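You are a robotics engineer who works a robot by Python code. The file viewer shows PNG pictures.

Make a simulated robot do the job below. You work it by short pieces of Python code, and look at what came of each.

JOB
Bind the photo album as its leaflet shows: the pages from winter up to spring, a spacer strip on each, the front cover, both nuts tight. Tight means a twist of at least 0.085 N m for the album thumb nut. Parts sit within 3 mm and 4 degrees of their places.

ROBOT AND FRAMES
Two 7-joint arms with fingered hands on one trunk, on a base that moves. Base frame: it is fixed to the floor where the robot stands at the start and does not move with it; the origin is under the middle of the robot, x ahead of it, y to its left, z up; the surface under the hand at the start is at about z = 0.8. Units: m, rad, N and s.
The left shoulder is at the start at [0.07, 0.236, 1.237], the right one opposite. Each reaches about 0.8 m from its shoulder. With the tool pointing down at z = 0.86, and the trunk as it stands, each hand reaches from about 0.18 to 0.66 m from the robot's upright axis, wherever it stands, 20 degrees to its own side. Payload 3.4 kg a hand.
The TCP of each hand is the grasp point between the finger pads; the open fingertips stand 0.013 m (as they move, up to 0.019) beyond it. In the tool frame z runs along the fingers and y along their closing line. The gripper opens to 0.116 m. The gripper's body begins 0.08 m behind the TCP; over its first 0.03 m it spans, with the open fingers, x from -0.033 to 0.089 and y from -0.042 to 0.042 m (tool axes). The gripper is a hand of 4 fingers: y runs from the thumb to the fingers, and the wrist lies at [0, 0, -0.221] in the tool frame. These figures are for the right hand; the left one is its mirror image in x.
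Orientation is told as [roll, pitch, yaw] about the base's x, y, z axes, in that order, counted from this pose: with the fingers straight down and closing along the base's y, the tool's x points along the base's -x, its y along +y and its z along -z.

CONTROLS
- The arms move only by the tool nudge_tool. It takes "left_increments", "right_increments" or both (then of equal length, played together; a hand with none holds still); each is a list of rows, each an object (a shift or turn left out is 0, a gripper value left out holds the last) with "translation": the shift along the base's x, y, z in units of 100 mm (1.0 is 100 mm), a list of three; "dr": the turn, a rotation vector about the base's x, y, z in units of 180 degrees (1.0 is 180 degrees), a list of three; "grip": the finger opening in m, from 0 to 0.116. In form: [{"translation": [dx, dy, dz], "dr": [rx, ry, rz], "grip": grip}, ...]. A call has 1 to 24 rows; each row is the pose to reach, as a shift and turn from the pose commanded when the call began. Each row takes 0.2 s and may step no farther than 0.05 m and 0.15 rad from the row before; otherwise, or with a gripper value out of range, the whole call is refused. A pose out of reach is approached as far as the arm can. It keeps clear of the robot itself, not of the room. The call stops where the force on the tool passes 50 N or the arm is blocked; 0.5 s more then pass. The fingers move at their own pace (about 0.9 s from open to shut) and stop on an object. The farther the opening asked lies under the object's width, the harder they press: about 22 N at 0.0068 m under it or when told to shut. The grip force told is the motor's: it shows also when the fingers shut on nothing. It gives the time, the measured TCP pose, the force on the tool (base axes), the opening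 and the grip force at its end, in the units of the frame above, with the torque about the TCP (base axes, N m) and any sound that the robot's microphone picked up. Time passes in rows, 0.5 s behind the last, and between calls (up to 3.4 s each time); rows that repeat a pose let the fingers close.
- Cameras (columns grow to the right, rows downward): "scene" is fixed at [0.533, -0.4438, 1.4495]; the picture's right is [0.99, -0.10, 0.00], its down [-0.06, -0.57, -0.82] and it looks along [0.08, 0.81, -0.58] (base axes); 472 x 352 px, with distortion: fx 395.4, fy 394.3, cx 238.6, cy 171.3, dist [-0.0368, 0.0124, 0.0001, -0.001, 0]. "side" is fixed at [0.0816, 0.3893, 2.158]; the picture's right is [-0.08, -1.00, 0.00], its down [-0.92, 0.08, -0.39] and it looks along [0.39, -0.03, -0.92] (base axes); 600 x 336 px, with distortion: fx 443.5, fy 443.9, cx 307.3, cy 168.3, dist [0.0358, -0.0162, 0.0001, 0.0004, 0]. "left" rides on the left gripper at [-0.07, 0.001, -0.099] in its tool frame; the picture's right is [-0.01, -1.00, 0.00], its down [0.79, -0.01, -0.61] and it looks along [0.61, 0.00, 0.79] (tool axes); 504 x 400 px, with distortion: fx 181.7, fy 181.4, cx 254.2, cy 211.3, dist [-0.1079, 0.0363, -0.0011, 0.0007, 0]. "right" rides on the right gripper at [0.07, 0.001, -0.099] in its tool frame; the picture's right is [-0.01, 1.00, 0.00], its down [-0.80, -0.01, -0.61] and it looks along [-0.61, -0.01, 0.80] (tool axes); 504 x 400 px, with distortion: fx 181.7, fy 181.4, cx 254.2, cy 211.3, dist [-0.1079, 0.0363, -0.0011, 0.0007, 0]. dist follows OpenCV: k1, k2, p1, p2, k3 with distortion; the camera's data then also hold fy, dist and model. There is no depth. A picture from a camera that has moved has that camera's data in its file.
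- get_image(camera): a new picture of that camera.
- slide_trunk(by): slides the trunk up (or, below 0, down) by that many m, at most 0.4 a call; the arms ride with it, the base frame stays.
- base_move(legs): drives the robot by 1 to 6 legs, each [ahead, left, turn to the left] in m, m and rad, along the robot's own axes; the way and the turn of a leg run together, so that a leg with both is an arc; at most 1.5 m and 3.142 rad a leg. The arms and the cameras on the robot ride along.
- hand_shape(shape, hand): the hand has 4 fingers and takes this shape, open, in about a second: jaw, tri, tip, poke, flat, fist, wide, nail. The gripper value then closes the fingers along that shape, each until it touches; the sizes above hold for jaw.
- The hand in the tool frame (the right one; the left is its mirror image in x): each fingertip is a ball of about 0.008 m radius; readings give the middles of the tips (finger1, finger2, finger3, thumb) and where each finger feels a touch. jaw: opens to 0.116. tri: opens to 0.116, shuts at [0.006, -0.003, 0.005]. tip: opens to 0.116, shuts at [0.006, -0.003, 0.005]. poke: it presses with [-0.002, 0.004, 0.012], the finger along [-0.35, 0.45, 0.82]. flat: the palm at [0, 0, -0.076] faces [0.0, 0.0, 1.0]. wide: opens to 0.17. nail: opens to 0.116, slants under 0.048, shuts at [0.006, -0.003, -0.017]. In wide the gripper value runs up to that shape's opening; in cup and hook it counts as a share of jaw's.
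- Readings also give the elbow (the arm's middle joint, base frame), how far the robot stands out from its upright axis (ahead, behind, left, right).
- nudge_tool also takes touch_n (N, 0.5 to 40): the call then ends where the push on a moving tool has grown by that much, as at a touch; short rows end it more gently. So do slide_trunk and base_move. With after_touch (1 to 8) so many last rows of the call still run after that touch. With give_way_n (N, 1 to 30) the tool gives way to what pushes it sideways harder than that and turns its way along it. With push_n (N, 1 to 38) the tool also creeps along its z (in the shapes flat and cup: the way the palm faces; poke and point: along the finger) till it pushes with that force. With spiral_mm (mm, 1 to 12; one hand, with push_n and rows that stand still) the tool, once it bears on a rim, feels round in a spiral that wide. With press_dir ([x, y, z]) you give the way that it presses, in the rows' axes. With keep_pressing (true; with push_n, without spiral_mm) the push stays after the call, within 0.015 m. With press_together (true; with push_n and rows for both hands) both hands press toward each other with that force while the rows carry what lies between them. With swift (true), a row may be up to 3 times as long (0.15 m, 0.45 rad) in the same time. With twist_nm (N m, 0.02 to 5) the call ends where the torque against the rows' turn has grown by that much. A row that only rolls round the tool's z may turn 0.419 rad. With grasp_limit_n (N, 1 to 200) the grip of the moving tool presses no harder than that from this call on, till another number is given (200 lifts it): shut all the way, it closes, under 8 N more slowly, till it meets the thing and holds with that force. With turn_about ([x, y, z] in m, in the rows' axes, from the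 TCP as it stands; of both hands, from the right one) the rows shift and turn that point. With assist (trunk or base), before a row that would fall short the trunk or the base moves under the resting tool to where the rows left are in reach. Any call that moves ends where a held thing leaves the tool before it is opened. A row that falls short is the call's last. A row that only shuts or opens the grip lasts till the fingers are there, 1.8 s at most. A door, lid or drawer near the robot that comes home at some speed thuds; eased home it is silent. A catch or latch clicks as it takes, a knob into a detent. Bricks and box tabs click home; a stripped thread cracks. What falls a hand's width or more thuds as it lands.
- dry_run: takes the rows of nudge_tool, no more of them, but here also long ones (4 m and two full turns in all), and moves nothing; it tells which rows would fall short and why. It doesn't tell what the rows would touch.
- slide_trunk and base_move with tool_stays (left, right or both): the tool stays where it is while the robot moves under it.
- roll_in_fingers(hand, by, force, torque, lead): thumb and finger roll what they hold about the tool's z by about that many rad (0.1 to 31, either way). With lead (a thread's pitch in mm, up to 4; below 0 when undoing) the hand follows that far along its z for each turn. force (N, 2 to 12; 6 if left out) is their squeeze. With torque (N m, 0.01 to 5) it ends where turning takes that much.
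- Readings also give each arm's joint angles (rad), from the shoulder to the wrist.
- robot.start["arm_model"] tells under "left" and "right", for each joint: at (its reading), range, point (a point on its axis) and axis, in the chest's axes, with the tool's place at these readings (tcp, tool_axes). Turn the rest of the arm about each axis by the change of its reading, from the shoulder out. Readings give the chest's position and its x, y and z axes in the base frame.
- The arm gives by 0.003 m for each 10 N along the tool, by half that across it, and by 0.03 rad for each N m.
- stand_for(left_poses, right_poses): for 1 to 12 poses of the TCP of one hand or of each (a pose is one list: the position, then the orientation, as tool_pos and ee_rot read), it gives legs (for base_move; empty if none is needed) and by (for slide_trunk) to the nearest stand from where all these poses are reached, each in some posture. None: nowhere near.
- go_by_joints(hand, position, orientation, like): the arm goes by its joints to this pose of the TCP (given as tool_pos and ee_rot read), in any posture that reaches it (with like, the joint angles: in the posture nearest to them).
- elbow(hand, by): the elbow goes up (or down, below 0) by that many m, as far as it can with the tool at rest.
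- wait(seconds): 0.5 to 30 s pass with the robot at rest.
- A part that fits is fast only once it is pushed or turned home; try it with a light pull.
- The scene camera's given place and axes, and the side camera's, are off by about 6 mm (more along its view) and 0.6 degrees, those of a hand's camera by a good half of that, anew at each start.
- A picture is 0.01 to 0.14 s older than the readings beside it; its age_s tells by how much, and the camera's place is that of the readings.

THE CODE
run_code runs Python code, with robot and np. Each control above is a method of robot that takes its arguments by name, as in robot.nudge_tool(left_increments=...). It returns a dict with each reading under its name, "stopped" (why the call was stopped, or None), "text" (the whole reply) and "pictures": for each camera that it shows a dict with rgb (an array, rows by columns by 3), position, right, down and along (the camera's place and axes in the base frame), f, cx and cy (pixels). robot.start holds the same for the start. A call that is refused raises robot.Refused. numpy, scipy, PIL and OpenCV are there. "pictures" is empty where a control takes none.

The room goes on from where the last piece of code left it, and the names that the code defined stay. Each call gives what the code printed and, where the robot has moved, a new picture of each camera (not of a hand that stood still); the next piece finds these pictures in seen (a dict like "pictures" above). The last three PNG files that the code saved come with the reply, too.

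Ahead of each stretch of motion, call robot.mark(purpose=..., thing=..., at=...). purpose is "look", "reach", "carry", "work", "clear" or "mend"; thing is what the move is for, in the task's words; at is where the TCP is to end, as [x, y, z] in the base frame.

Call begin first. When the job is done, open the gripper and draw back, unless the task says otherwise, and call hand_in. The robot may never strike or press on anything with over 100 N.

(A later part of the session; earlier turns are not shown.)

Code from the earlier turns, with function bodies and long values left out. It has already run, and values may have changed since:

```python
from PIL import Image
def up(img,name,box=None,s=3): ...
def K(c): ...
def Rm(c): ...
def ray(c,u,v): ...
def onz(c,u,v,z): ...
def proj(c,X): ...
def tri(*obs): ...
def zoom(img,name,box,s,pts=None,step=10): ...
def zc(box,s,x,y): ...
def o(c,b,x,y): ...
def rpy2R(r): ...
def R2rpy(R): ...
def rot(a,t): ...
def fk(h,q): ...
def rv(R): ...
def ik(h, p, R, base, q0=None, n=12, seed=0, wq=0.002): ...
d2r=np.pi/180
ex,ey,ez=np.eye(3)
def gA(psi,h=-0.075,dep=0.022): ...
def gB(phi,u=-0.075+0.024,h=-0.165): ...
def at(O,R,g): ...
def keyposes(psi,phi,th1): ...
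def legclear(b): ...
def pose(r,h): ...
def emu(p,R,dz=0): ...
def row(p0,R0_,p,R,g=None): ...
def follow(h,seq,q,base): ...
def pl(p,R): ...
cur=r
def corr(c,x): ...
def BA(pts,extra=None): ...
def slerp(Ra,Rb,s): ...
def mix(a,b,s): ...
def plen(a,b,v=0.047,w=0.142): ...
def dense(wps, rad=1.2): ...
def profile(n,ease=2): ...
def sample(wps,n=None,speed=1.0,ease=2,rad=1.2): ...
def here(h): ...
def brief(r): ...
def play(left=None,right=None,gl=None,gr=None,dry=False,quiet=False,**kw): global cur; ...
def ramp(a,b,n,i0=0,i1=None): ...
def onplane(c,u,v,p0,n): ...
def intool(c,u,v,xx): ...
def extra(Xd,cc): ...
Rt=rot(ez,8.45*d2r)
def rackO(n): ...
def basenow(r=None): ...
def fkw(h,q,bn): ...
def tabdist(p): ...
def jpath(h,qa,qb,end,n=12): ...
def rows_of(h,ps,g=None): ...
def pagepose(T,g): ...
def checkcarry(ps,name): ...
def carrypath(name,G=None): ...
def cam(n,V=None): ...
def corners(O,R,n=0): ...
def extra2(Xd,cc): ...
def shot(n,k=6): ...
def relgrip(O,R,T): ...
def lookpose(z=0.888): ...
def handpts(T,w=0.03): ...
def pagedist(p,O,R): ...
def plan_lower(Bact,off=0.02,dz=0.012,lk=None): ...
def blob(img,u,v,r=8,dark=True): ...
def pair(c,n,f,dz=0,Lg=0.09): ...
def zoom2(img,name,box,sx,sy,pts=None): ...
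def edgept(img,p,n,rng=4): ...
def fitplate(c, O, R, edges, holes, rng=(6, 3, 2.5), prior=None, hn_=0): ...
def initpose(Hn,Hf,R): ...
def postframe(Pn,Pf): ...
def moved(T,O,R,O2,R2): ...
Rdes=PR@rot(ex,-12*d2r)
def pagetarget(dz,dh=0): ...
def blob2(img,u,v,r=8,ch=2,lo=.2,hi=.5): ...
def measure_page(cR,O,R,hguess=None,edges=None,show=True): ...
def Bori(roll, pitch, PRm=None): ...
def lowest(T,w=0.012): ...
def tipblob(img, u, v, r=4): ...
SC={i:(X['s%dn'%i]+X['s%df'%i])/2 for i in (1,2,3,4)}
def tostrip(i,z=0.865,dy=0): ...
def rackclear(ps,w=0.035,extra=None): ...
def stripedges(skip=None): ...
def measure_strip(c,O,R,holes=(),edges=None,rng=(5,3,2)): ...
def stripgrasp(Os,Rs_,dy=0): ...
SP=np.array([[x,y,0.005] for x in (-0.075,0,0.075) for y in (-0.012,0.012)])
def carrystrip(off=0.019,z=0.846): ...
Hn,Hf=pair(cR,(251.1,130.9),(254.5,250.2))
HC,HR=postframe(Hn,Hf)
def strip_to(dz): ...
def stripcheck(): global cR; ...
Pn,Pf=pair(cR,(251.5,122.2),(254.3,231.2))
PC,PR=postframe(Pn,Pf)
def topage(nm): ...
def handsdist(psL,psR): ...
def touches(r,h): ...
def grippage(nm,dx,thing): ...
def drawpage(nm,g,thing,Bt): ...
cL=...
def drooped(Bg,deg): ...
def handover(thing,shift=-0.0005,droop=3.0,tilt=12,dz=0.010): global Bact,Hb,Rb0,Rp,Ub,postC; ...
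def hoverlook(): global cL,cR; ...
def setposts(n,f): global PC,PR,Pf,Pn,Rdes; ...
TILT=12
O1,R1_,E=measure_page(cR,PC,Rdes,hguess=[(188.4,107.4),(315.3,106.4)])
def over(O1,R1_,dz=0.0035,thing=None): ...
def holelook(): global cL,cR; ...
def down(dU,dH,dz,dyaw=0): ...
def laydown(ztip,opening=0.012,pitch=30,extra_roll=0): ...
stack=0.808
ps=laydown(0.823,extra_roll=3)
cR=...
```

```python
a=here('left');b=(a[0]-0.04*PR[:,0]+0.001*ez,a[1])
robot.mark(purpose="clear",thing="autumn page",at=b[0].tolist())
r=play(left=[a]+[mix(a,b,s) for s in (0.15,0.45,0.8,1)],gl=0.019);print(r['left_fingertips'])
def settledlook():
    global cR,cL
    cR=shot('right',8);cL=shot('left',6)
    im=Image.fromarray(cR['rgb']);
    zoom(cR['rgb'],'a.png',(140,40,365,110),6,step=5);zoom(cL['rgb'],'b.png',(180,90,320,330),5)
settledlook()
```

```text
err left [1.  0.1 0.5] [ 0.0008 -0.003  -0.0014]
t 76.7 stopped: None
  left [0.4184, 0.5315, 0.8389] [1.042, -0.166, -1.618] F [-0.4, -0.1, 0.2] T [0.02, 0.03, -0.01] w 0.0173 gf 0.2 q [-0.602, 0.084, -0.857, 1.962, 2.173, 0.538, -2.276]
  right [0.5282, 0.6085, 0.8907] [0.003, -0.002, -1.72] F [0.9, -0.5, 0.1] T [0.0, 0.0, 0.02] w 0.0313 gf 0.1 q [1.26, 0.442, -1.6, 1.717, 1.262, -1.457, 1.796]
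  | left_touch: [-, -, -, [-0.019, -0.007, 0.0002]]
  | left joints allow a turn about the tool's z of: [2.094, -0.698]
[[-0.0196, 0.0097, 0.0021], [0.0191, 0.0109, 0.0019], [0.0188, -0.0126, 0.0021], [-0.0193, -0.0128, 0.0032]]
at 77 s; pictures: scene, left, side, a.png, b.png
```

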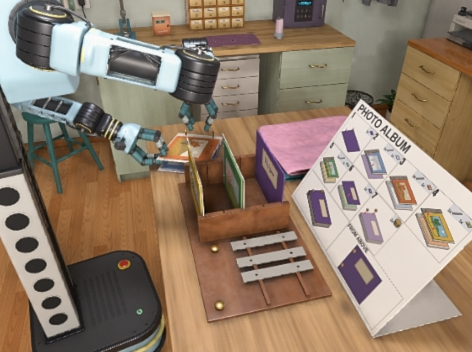

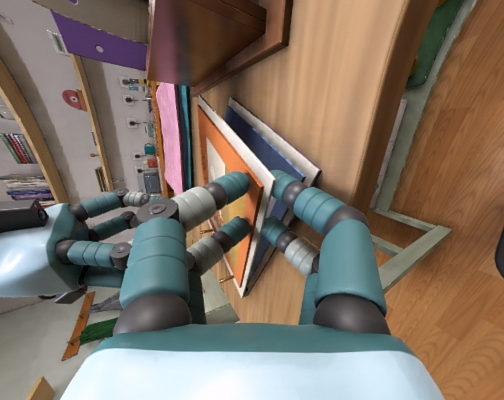

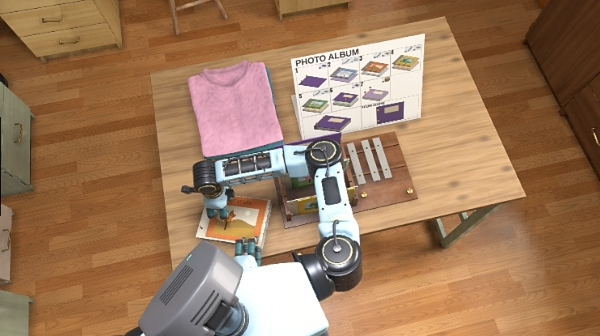

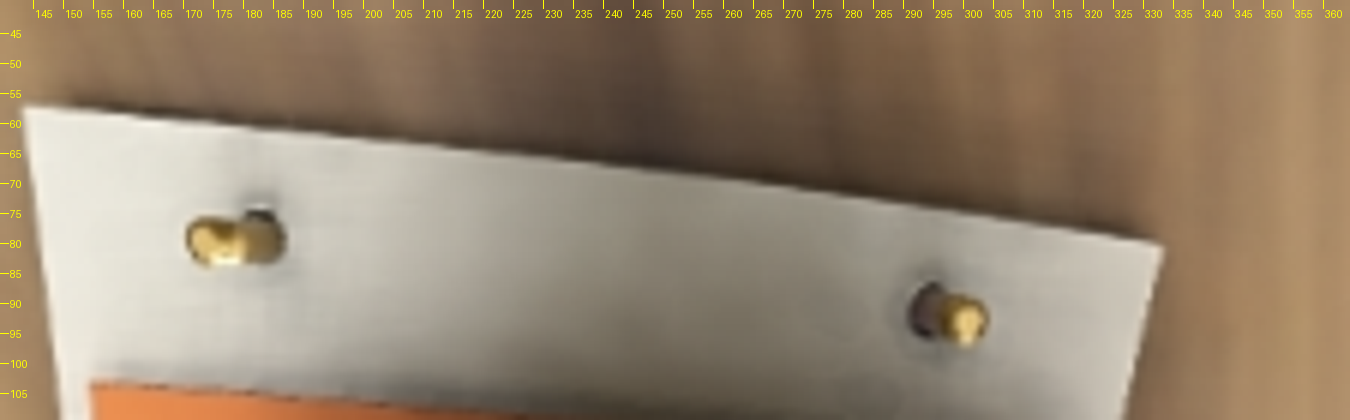

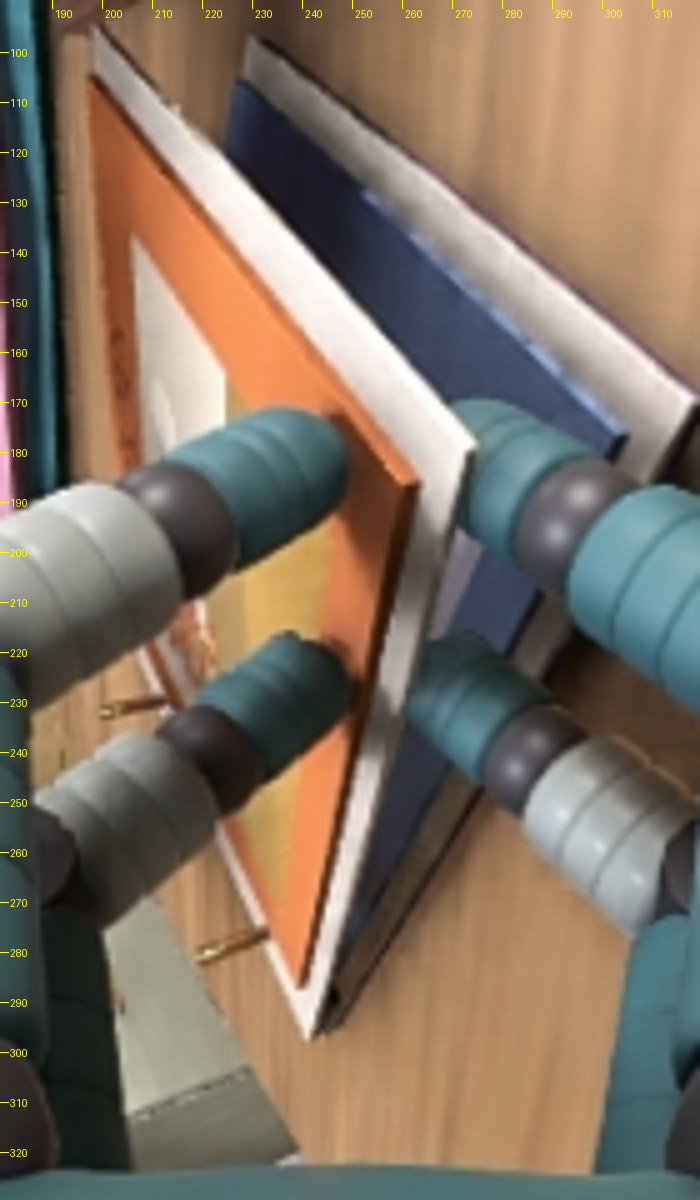

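```python
PC0,PR0=np.array([0.5378,0.6815,0.8335]),rot(ez,-8.1*d2r)
def albumshift():
    c0=PC0-0.093*PR0[:,1];c1=PC-0.093*PR[:,1];print('album centre shift mm',((c1-c0)[:2]*1000).round(1),'turn',np.degrees(rv(PR@PR0.T)[2]).round(1))
PRold=PR.copy()
setposts((173.6,79.6),(300.6,93.2));albumshift()
a=here('left');b=(a[0]+0.04*PRold[:,0]-0.001*ez,a[1])
robot.mark(purpose="mend",thing="album",at=b[0].tolist())
r=play(left=[mix(a,b,s) for s in (0.12,0.35,0.6,0.85,1)]);print(r['left_fingertips'])
settledlook()
```

```text
posts [0.4801 0.6857 0.8317] [0.5671 0.6626 0.8317] -14.9
album centre shift mm [-25.   -5.2] turn -6.8
  err left [-0.4  1.   1.2] [ 0.0008 -0.003  -0.0014]
t 78.4 stopped: None
  left [0.4566, 0.5267, 0.8386] [1.042, -0.166, -1.618] F [-0.8, -0.3, -0.2] T [-0.02, -0.01, 0.01] w 0.0196 gf 0.0 q [-0.483, 0.01, -0.855, 1.874, 2.269, 0.572, -2.34]
  right [0.528, 0.6085, 0.8908] [0.003, -0.002, -1.72] F [0.3, 0.4, -0.6] T [0.01, -0.02, -0.01] w 0.0313 gf 0.1 q [1.26, 0.442, -1.6, 1.719, 1.262, -1.457, 1.796]
  | left_touch: [-, -, -, [-0.0191, -0.0062, -0.0016]]
  | left joints allow a turn about the tool's z of: [1.92, -0.349]
[[-0.0196, 0.0097, 0.0021], [0.0184, 0.0109, 0.0019], [0.0187, -0.0116, 0.0016], [-0.0194, -0.0137, 0.0034]]
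at 78 s; pictures: scene, left, side, a.png, b.png
```

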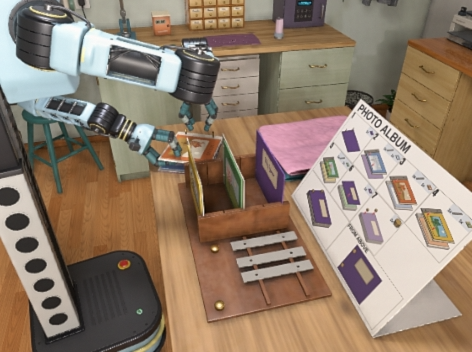

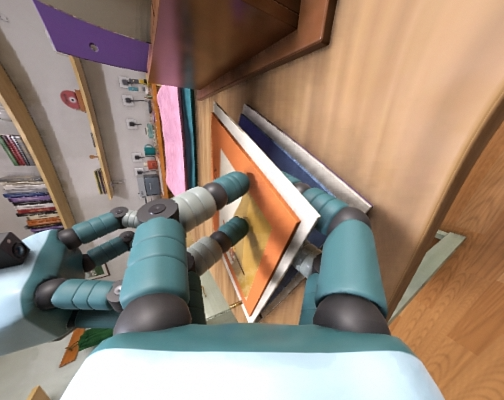

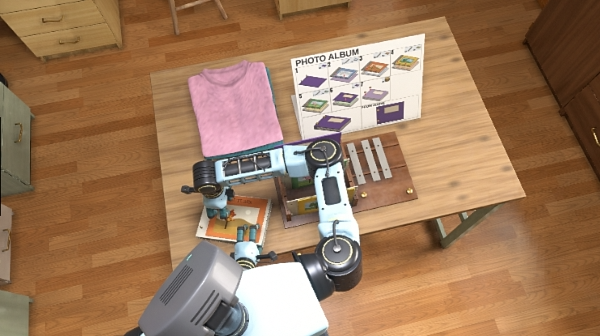

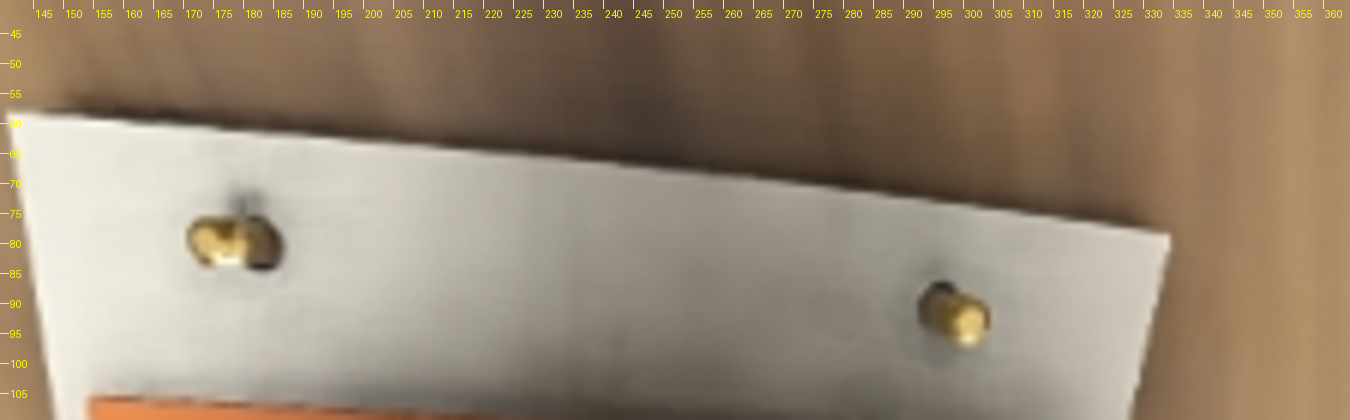

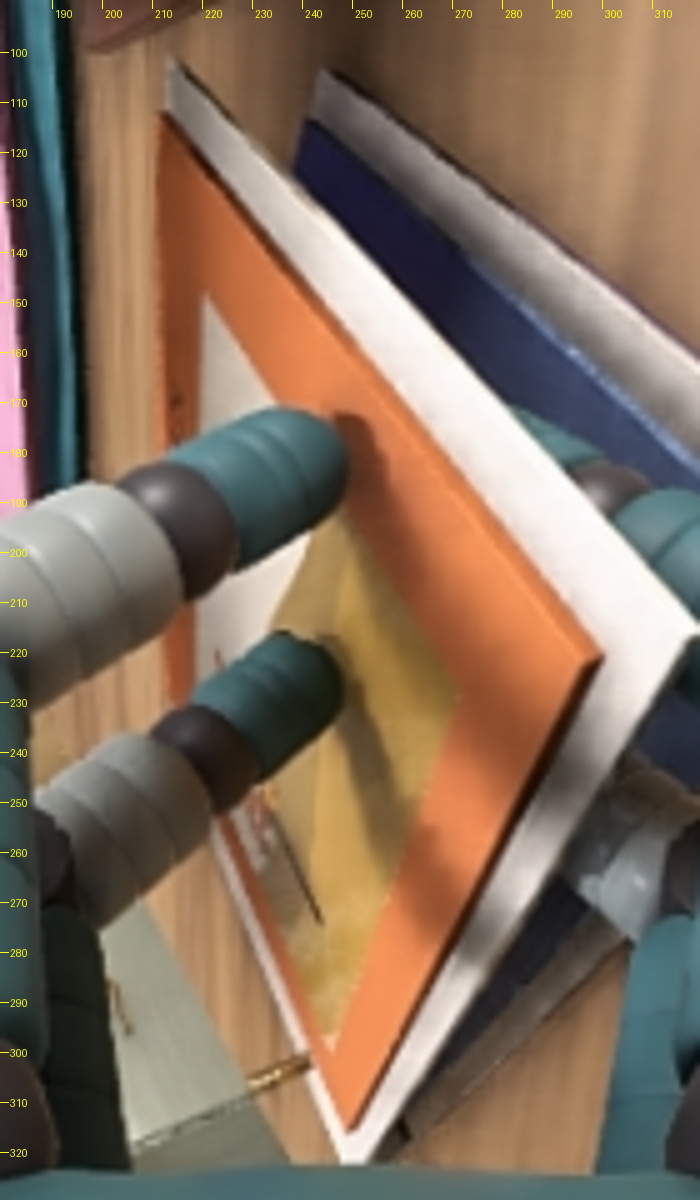

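```python
a=here('left');a2=(a[0]+0.002*ez,a[1]);b=(a2[0]-0.075*PR[:,0],a[1])
robot.mark(purpose="clear",thing="autumn page",at=b[0].tolist())
r=play(left=[a2,a2,mix(a2,b,.1),mix(a2,b,.3)],gl=0.024);print(r['left_fingertips'])
c1=shot('right',4)
d=np.abs(c1['rgb'][70:100,165:185].astype(float)-cR['rgb'][70:100,165:185]).mean();print('change at near post',d)
zoom(c1['rgb'],'c.png',(140,40,365,110),6,step=5)
```

```text
err left [ 1.  -0.4  0.9] [ 0.0008 -0.003  -0.0014]
t 79.9 stopped: None
  left [0.4363, 0.5311, 0.8403] [1.042, -0.166, -1.618] F [0.4, -1.1, -0.7] T [0.02, -0.02, 0.01] w 0.0243 gf 0.1 q [-0.543, 0.063, -0.857, 1.934, 2.234, 0.56, -2.311]
  right [0.5282, 0.6084, 0.8907] [0.003, -0.002, -1.72] F [0.3, 0.8, -0.3] T [-0.02, 0.0, 0.03] w 0.0313 gf 0.0 q [1.26, 0.442, -1.6, 1.717, 1.264, -1.457, 1.796]
  | left_touch: [-, -, -, [-0.0194, -0.0239, -0.0165]]
  | left joints allow a turn about the tool's z of: [1.92, -0.524]
[[-0.0189, 0.0199, 0.0042], [0.0197, 0.02, 0.0047], [0.0186, -0.0206, 0.0052], [-0.0186, -0.0221, 0.0049]]
change at near post 7.260555555555555
at 80 s; pictures: scene, left, side, c.png
```

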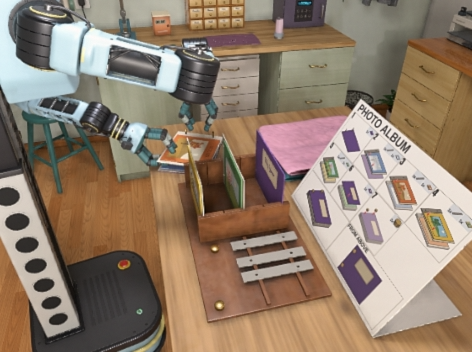

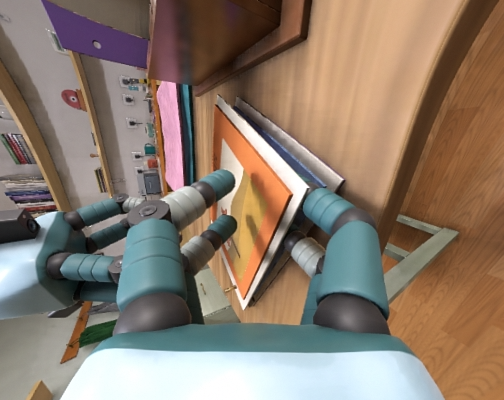

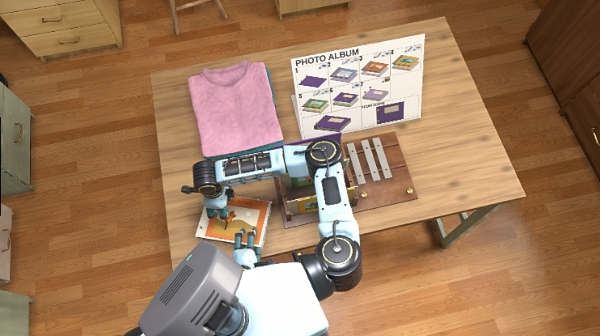

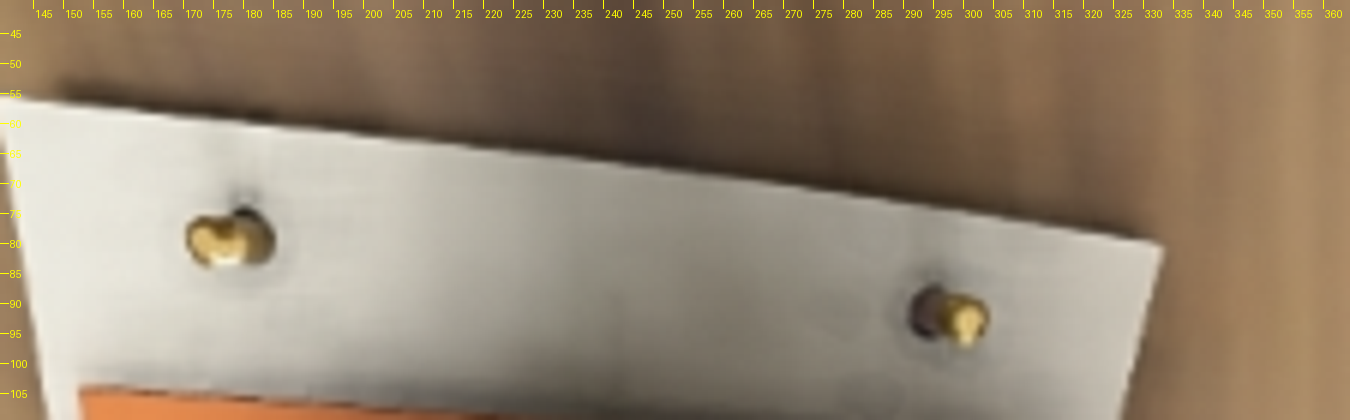

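```python
a=here('left')
r=play(left=[mix(a,b,s) for s in (0.15,0.4,0.65,0.88,1)])
settledlook()
```

```text
err left [0.8 0.3 1.6] [-0.0002 -0.0029 -0.0034]
t 81.4 stopped: None
  left [0.3853, 0.5453, 0.841] [1.042, -0.167, -1.62] F [-0.7, 0.4, 0.2] T [0.01, -0.02, 0.03] w 0.025 gf 0.1 q [-0.709, 0.162, -0.834, 2.042, 2.103, 0.494, -2.22]
  right [0.528, 0.6086, 0.8908] [0.003, -0.002, -1.72] F [0.2, -0.3, 0.0] T [-0.01, -0.01, -0.02] w 0.0313 gf 0.0 q [1.26, 0.442, -1.6, 1.716, 1.262, -1.456, 1.796]
  | left joints allow a turn about the tool's z of: [2.094, -0.873]
at 81 s; pictures: scene, left, side, a.png, b.png
```

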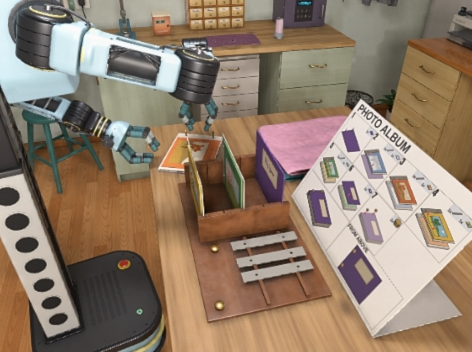

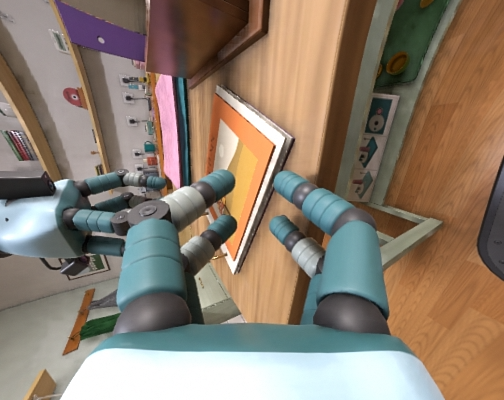

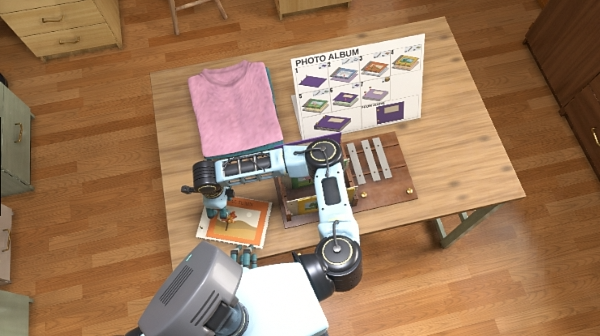

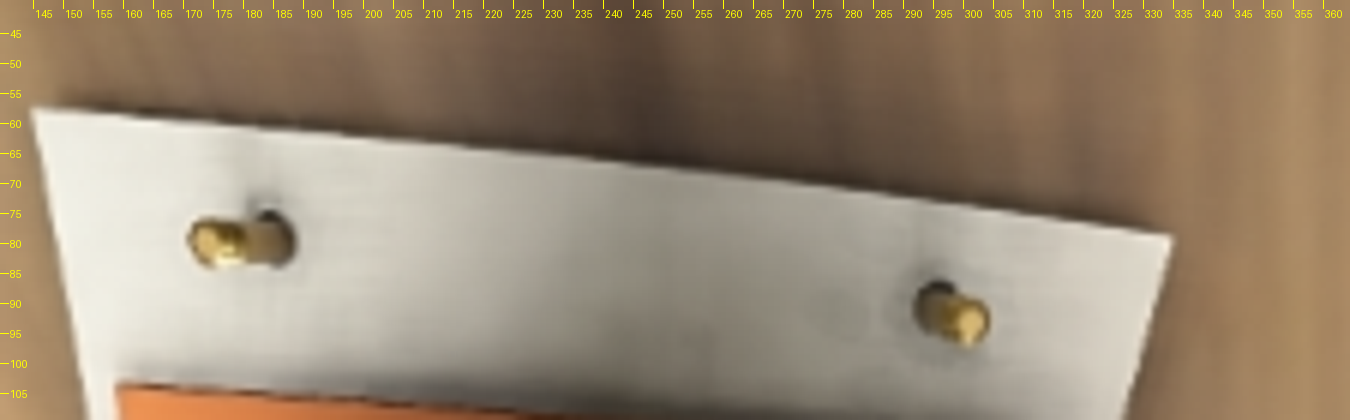

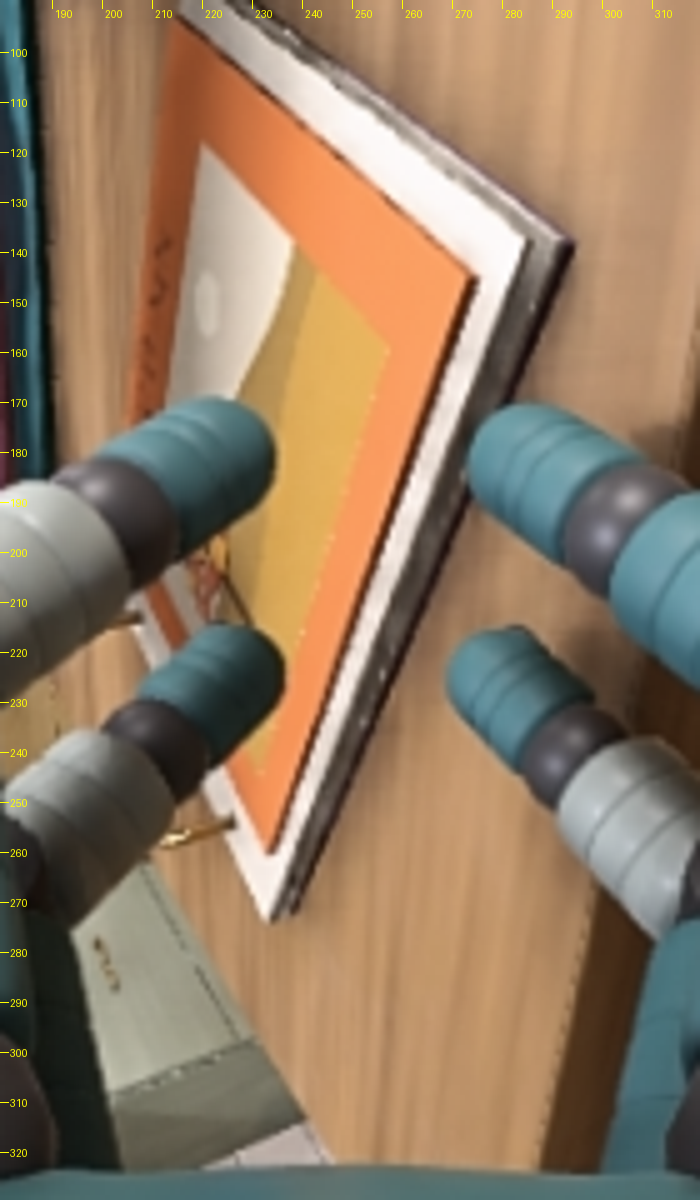

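```python
setposts((173.8,79.7),(300.9,93.2));albumshift()
Pn[2]=Pf[2]=PC[2]=0.833
ps=sample(tostrip(3,z=0.855,dy=-0.003));cl=rackclear([here('right')]+ps);print(len(ps),cl)
if play(right=ps,dry=True) and cl>0.015:
    robot.mark(purpose="reach",thing="spacer strip",at=(SC[3]+0.003*ez).tolist())
    r=play(right=ps,gr=0.031)
    cR=shot('right',8)
    Os,Rs_,E=measure_strip(cR,SC[3]+0.0*ez,Rt)
    pT,RT=pose(cur,'right');print('in tool',((Os-pT)@RT).round(4),r['right_fingertips'])
    zoom(cR['rgb'],'a.png',(205,55,365,260),5,pts=E)
```

```text
posts [0.4801 0.6857 0.8318] [0.5671 0.6626 0.8318] -14.85
album centre shift mm [-24.9  -5.2] turn -6.7
18 0.028415646074010148
18 rows: every row is in reach
  err right [-0.2 -0.6  0.3] [0.004  0.0006 0.0015]
t 85.7 stopped: None
  left [0.3856, 0.5441, 0.8413] [1.042, -0.166, -1.618] F [-0.5, -0.4, -0.1] T [-0.03, 0.03, 0.01] w 0.0251 gf 0.1 q [-0.709, 0.162, -0.829, 2.037, 2.1, 0.489, -2.213]
  right [0.6735, 0.0876, 0.8553] [0.004, 0.0, 0.149] F [0.4, 0.4, 0.2] T [-0.01, -0.01, -0.01] w 0.0324 gf 0.0 q [1.052, 1.454, -1.524, 1.279, 1.658, -1.107, -1.567]
  | right joints allow a turn about the tool's z of: [4.538, -1.396]
strip top [0.6732 0.0907 0.8184] euler [0.01 0.1  8.5 ] rms 0.89 33
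in tool [-0.0001  0.003   0.0369] [[0.0191, 0.0237, 0.0053], [-0.0191, 0.0237, 0.0053], [-0.0192, -0.0238, 0.0037], [0.0189, -0.023, 0.0034]]
at 86 s; pictures: scene, right, side, a.png
```

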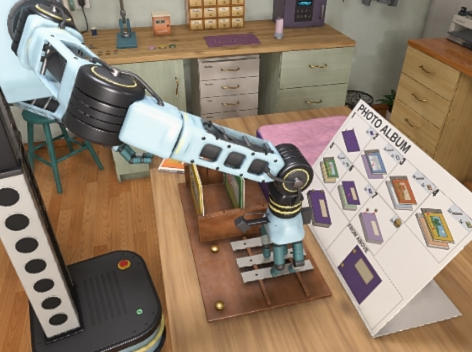

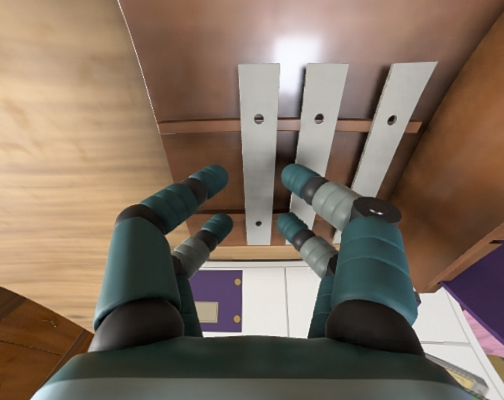

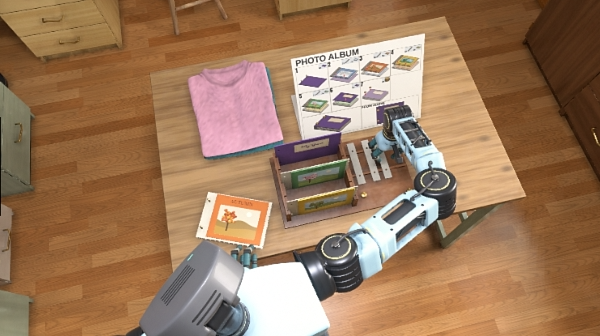

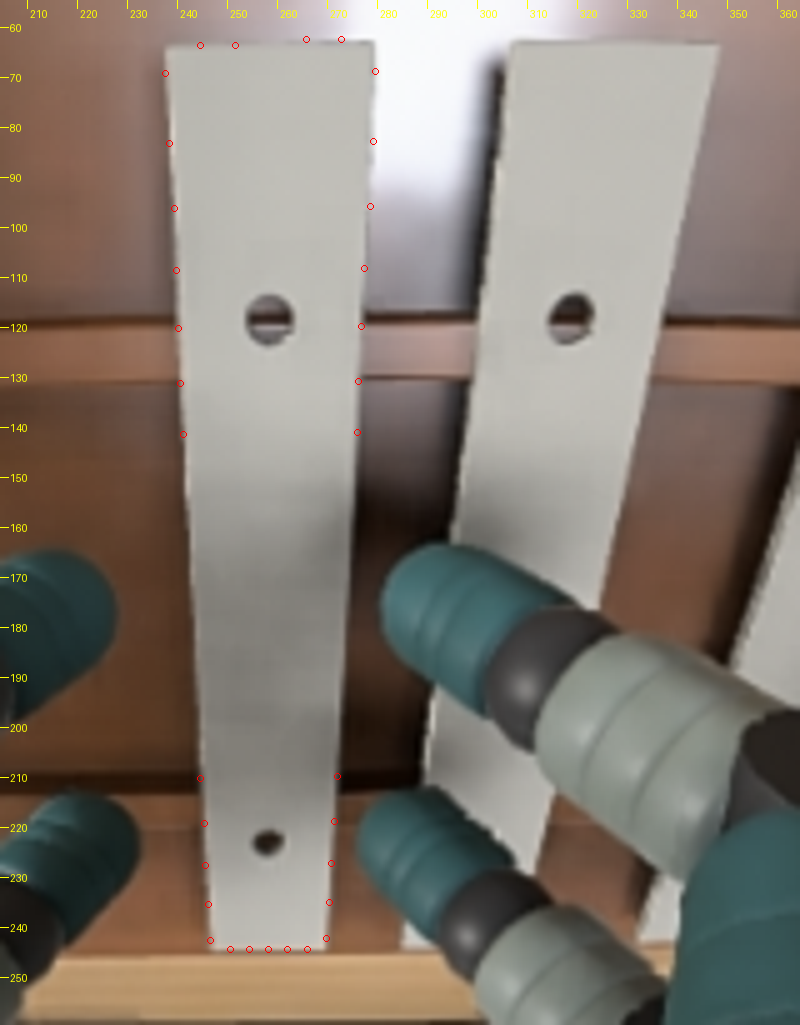

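```python
def pickstrip(Os,Rs_,dy,opening,dz=0.0):
    a=here('right');g=stripgrasp(Os,Rs_,dy);g=(g[0]+dz*ez,g[1])
    ps=sample([a,(g[0]+0.015*ez,g[1],0.3),g],speed=0.3);n=len(ps)
    robot.mark(purpose="reach",thing="spacer strip",at=g[0].tolist())
    r=play(right=ps+[g]*3,gr=[opening]*(n+1)+[0.019]*2);print(r['right_fingertips'])
    return r
def bringstrip():
    global cR
    ps=sample(carrystrip(),ease=3);cl=rackclear([here('right')]+ps,0.024,SP);print(len(ps),cl)
    if play(right=ps,dry=True) and cl>0.015:
        robot.mark(purpose="carry",thing="spacer strip",at=(PC-0.008*ez).tolist())
        r=play(right=ps)
        cR=shot('right',8);zoom(cR['rgb'],'a.png',(238,110,298,145),18,step=5);zoom(cR['rgb'],'b.png',(238,228,298,263),18,step=5)
r=pickstrip(Os,Rs_,-0.0027,0.031,dz=0.0008)
if touches(r,'right')==4 and r['right_gripper_force']>10 and abs(r['right_mean force'][2])<5: bringstrip()
```

```text
err right [-0.1 -0.8  0.9] [ 0.0082 -0.0008  0.0023]
t 88.2 stopped: None
  left [0.3857, 0.5441, 0.8413] [1.042, -0.166, -1.618] F [0.0, 0.7, 0.1] T [0.0, 0.01, 0.0] w 0.0251 gf 0.1 q [-0.71, 0.162, -0.829, 2.037, 2.1, 0.489, -2.213]
  right [0.6736, 0.0879, 0.824] [0.004, -0.002, 0.149] F [-0.7, -0.1, 0.3] T [0.01, 0.03, -0.03] w 0.0229 gf 12.5 q [0.997, 1.395, -1.541, 1.208, 1.682, -1.031, -1.59]
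  | left_mean force: [0.04, 0.05, 0.07]
  | right_mean force: [-0.07, -0.12, -0.21]
  | right_touch: [[0.0195, 0.0114, 0.0036], [-0.0194, 0.0106, 0.004], [-0.0192, -0.0129, 0.0046], [0.0183, -0.0129, 0.0045]]
  | right joints allow a turn about the tool's z of: [4.538, -1.396]
[[0.0186, 0.0174, 0.0042], [-0.0194, 0.0164, 0.0048], [-0.019, -0.0178, 0.0031], [0.0189, -0.0175, 0.0042]]
21 0.030475005012085304
21 rows: every row is in reach
  err right [ 1.2 -0.2 -0.1] [-0.0007  0.0012  0.0021]
t 93.0 stopped: None
  left [0.3853, 0.5461, 0.8414] [1.042, -0.166, -1.618] F [0.5, -0.1, -0.4] T [-0.03, -0.01, 0.01] w 0.0251 gf 0.1 q [-0.71, 0.159, -0.829, 2.032, 2.093, 0.485, -2.208]
  right [0.5199, 0.6556, 0.8459] [-0.001, 0.001, -0.257] F [0.8, 0.8, -1.9] T [0.0, -0.01, -0.01] w 0.0226 gf 13.0 q [1.129, 0.244, -1.571, 1.463, 1.152, -1.424, 0.286]
  | right_touch: [[0.0187, 0.0109, 0.0037], [-0.0186, 0.0105, 0.0043], [-0.0203, -0.0128, 0.0042], [0.0195, -0.013, 0.0044]]
  | right joints allow a turn about the tool's z of: [3.142, -3.316]
at 93 s; pictures: scene, right, side, a.png, b.png
```

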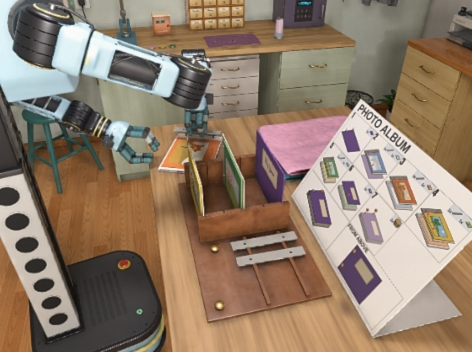

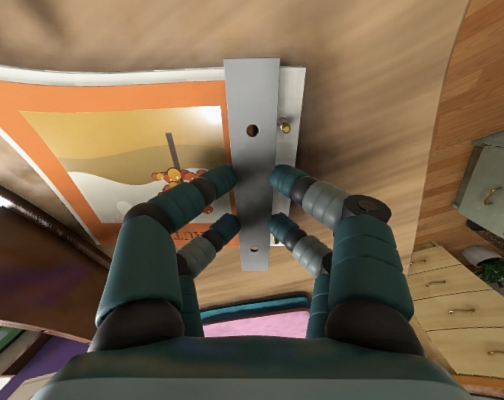

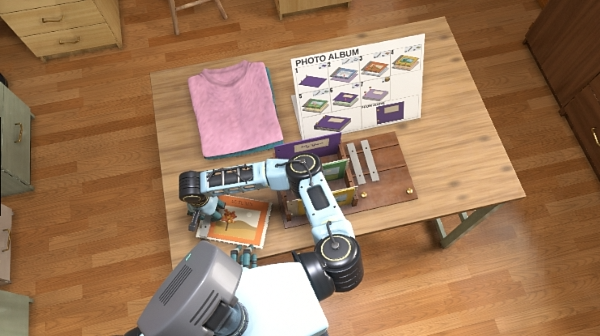

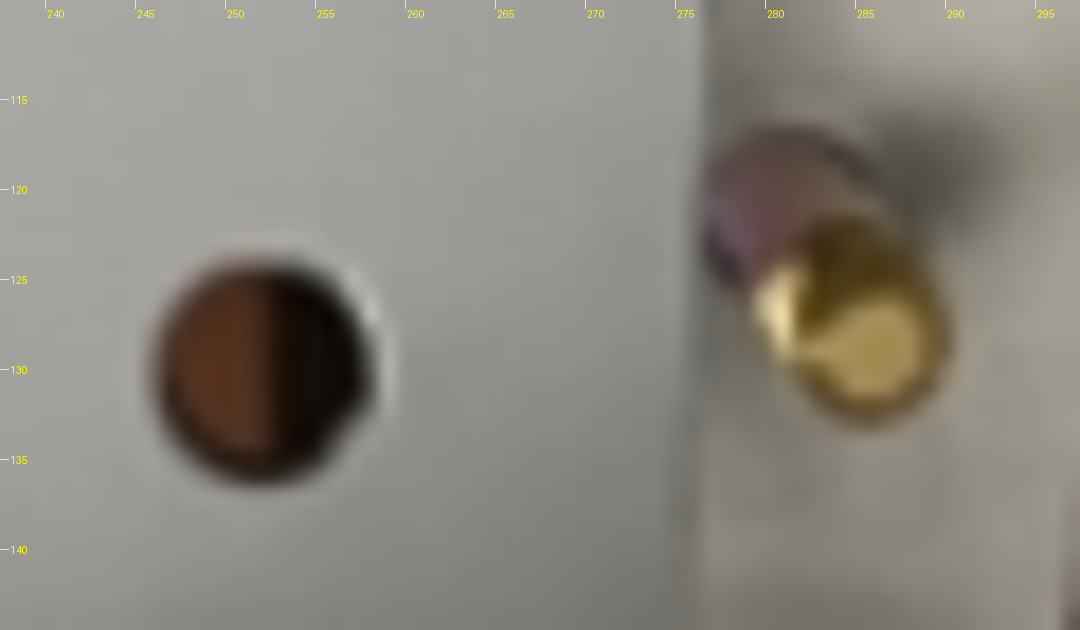

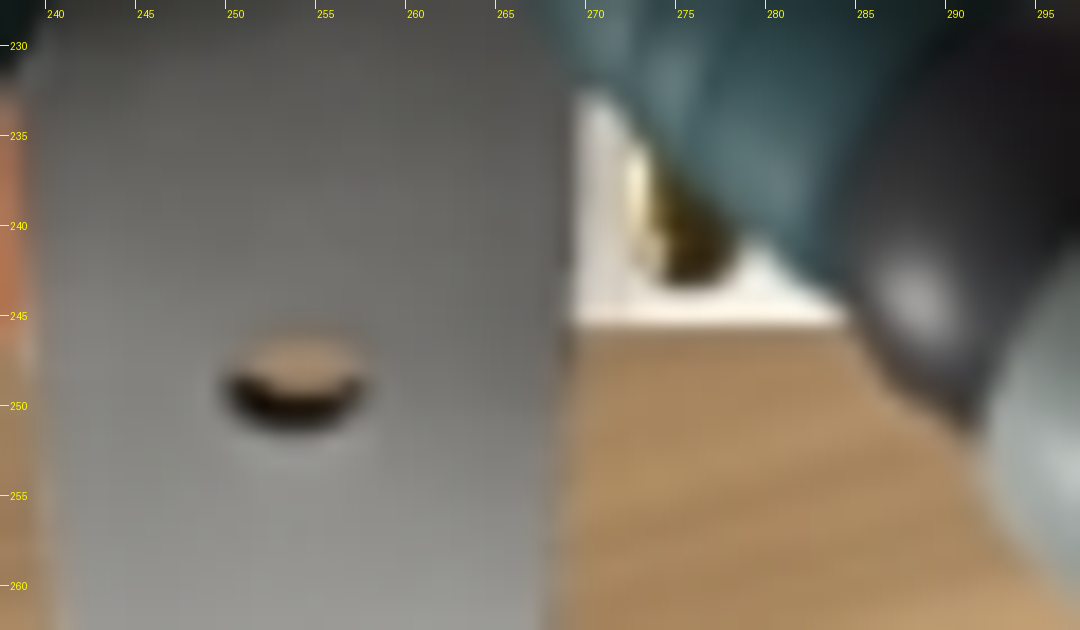

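```python
def stripover(hn,hf,pn,pf):
    global Hn,Hf,Pn,Pf,PC,PR,HC,HR
    Hn,Hf=pair(cR,hn,hf);Pn,Pf=pair(cR,pn,pf);PC,PR=postframe(Pn,Pf);HC,HR=postframe(Hn,Hf)
    print(Pn.round(4),Pf.round(4),((Hn-Pn)@PR*1000).round(1),((Hf-Pf)@PR*1000).round(1),'strip in tool',((HC-pose(cur,'right')[0])@pose(cur,'right')[1]).round(4))
    a=here('right');m=pose(cur,'right')
    def to(dz):
        T=moved(m,HC,HR,PC+(dz+0.003)*ez,PR);return (a[0]+T[0]-m[0],T[1]@m[1].T@a[1])
    w1=to(0.005);w2=to(0.002)
    r=play(right=[mix(a,w1,.35),mix(a,w1,.8),w1,w2,w2]);stripcheck()
    print('ideal tip px',proj(dict(cR),[pose(cur,'right')[0]+pose(cur,'right')[1]@((Hn-0.005*ez-m[0])@m[1])]).round(1))
stripover((252.1,130.2),(253.9,248.8),(286.1,128.8),(275.8,242.2))
```

```text
[0.4833 0.6845 0.8333] [0.5703 0.6613 0.8333] [ -1.1 -18.6   8.1] [ -1.1 -18.4   8.1] strip in tool [-0.0011  0.      0.0045]
  err right [1.6 0.2 1.6] [ 0.0036 -0.002  -0.0029]
t 94.5 stopped: None
  left [0.3853, 0.5462, 0.8414] [1.042, -0.167, -1.618] F [-0.5, 0.1, -0.3] T [0.01, 0.04, -0.03] w 0.0251 gf 0.0 q [-0.71, 0.159, -0.829, 2.032, 2.093, 0.485, -2.208]
  right [0.5262, 0.6736, 0.8445] [0.004, -0.001, -0.264] F [-0.2, 0.3, 0.3] T [0.0, -0.01, 0.07] w 0.0226 gf 12.8 q [1.129, 0.176, -1.562, 1.367, 1.152, -1.415, 0.264]
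  | right_touch: [[0.0198, 0.0106, 0.0042], [-0.0189, 0.0109, 0.0047], [-0.0191, -0.0138, 0.0042], [0.0189, -0.0126, 0.0042]]
  | right joints allow a turn about the tool's z of: [3.142, -3.316]
ideal tip px [[254.4 130.7]]
at 94 s; pictures: scene, right, side, a.png, b.png
```

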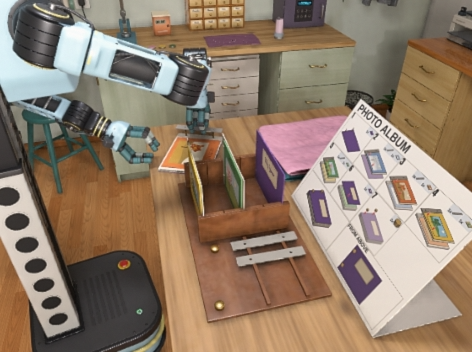

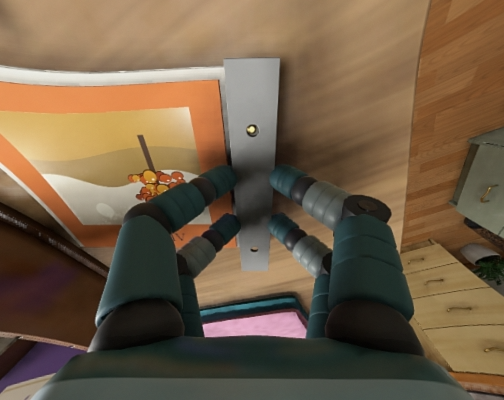

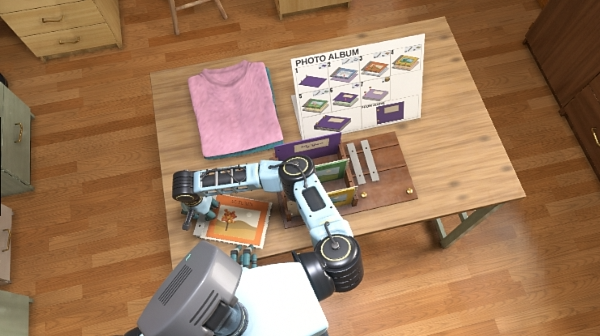

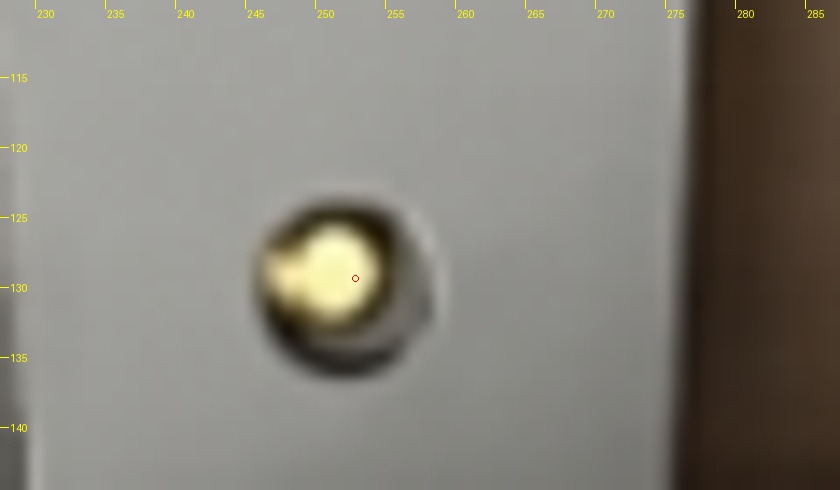

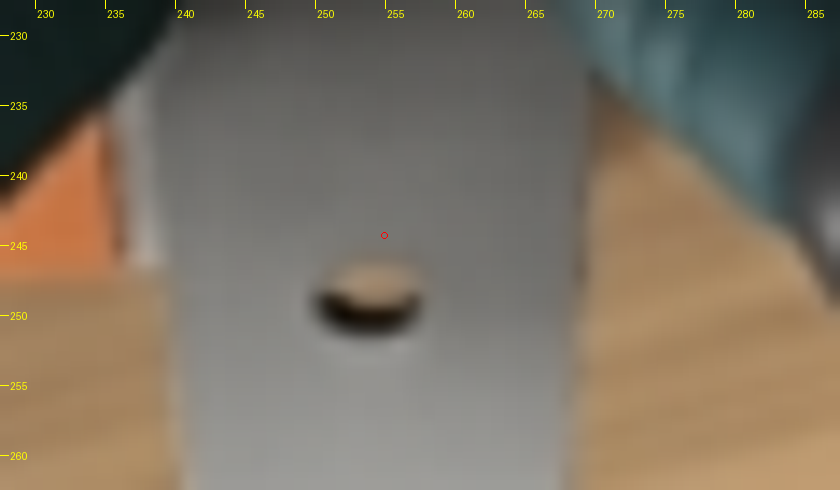

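```python
def stripdown(dU,dH,dz):
    a=here('right');b0=(a[0]+dH*PR[:,1]+dU*PR[:,0]-0.001*ez,a[1]);b=(b0[0]-(dz-0.001)*ez,a[1])
    n=max(2,int(np.ceil(dz/0.004)))
    r=play(right=[b0]+[mix(b0,b,(i+1)/n) for i in range(n)],touch_n=3)
    global cR
    cR=shot('right',8);zoom(cR['rgb'],'a.png',(228,115,288,150),14,step=5);zoom(cR['rgb'],'b.png',(228,238,288,273),14,step=5);return r
r=stripdown(0.0004,-0.0005,0.016)
```

```text
t 96.2 stopped: stopped in row 5 (right hand): the force on the tool changed by as much as was asked; the commanded pose now lies on the row's line, as far along as the tool got
  left [0.3856, 0.5461, 0.8413] [1.042, -0.166, -1.618] F [-0.3, 0.4, 0.3] T [0.02, 0.0, 0.0] w 0.0251 gf 0.1 q [-0.709, 0.159, -0.829, 2.032, 2.094, 0.485, -2.21]
  right [0.5261, 0.674, 0.8332] [0.004, -0.001, -0.263] F [0.7, -0.9, -0.1] T [-0.02, -0.03, -0.01] w 0.0225 gf 12.9 q [1.112, 0.166, -1.569, 1.34, 1.138, -1.396, 0.253]
  | right_touch: [[0.0195, 0.0108, 0.0044], [-0.0187, 0.0107, 0.0041], [-0.0186, -0.0137, 0.0037], [0.0195, -0.0129, 0.004]]
  | right joints allow a turn about the tool's z of: [3.142, -3.316]
  | stopped in row 5 (right hand): the force on the tool changed by as much as was asked; the commanded pose now lies on the row's line, as far along as the tool got
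at 96 s; pictures: scene, right, side, a.png, b.png
```

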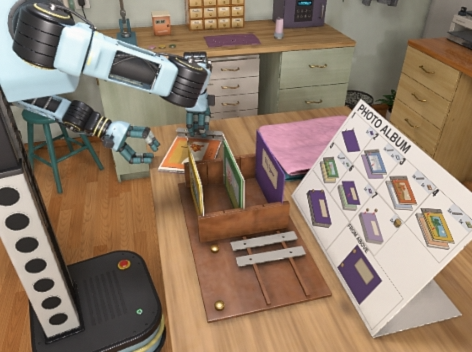

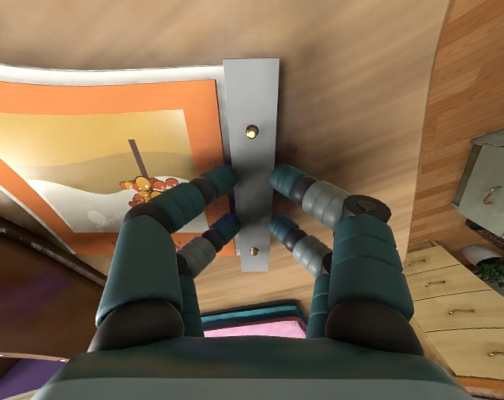

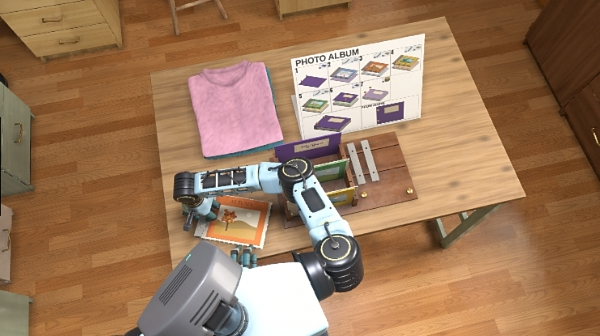

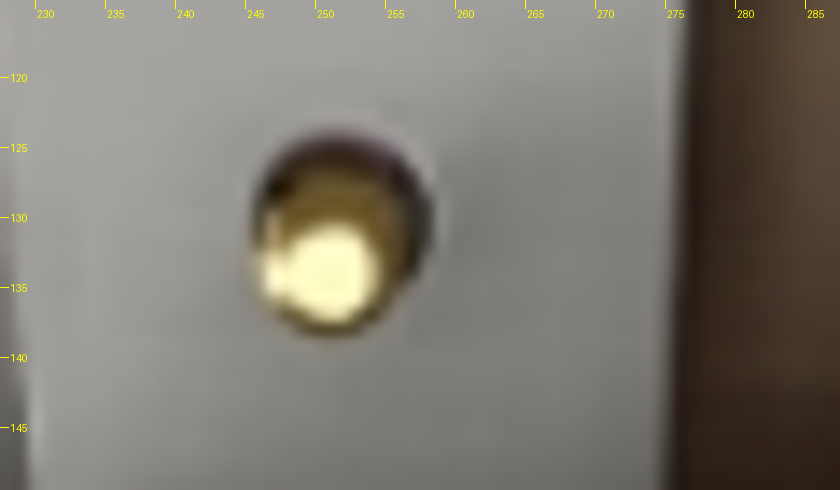

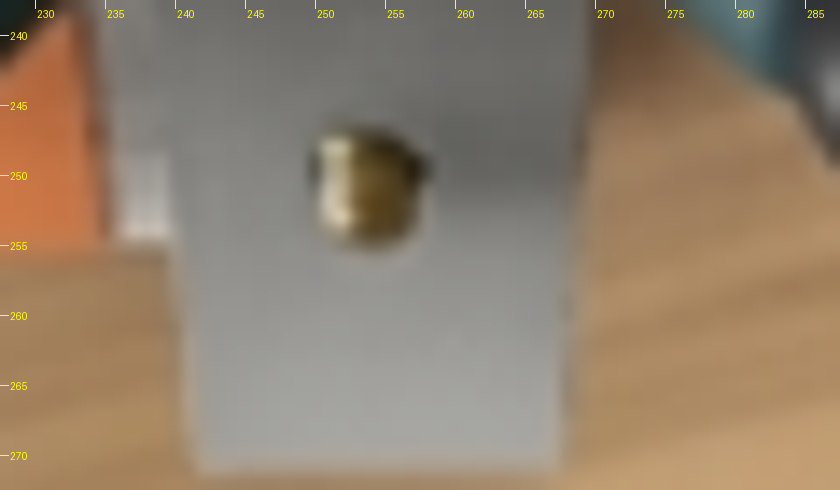

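```python
def striprelease(dz):
    global cR,cL
    a=here('right');b=(a[0]-dz*ez,a[1]);c_=(a[0]+0.03*ez,a[1])
    robot.mark(purpose="clear",thing="spacer strip",at=c_[0].tolist())
    r=play(right=[b,b,b,mix(b,c_,.4),c_],gr=[0.019,0.036,0.036,0.036,0.036])
    cR=shot('right',8);cL=shot('left',8)
    zoom(cR['rgb'],'a.png',(195,55,305,255),6);zoom(cL['rgb'],'b.png',(195,215,285,300),12)
striprelease(0.004)
```

```text
err right [ 0.6 -0.7 -2. ] [0. 0. 0.]
t 98.4 stopped: None
  left [0.3852, 0.5461, 0.8414] [1.042, -0.167, -1.618] F [-0.4, -0.5, -0.5] T [-0.01, 0.04, -0.01] w 0.0251 gf 0.0 q [-0.71, 0.159, -0.829, 2.032, 2.093, 0.485, -2.208]
  right [0.5267, 0.6733, 0.8612] [0.004, -0.001, -0.263] F [-0.9, -0.3, 0.2] T [-0.01, 0.0, -0.01] w 0.0357 gf 0.1 q [1.145, 0.192, -1.536, 1.408, 1.161, -1.456, 0.274]
  | right joints allow a turn about the tool's z of: [3.142, -3.316]
at 98 s; pictures: scene, right, side, a.png, b.png
```

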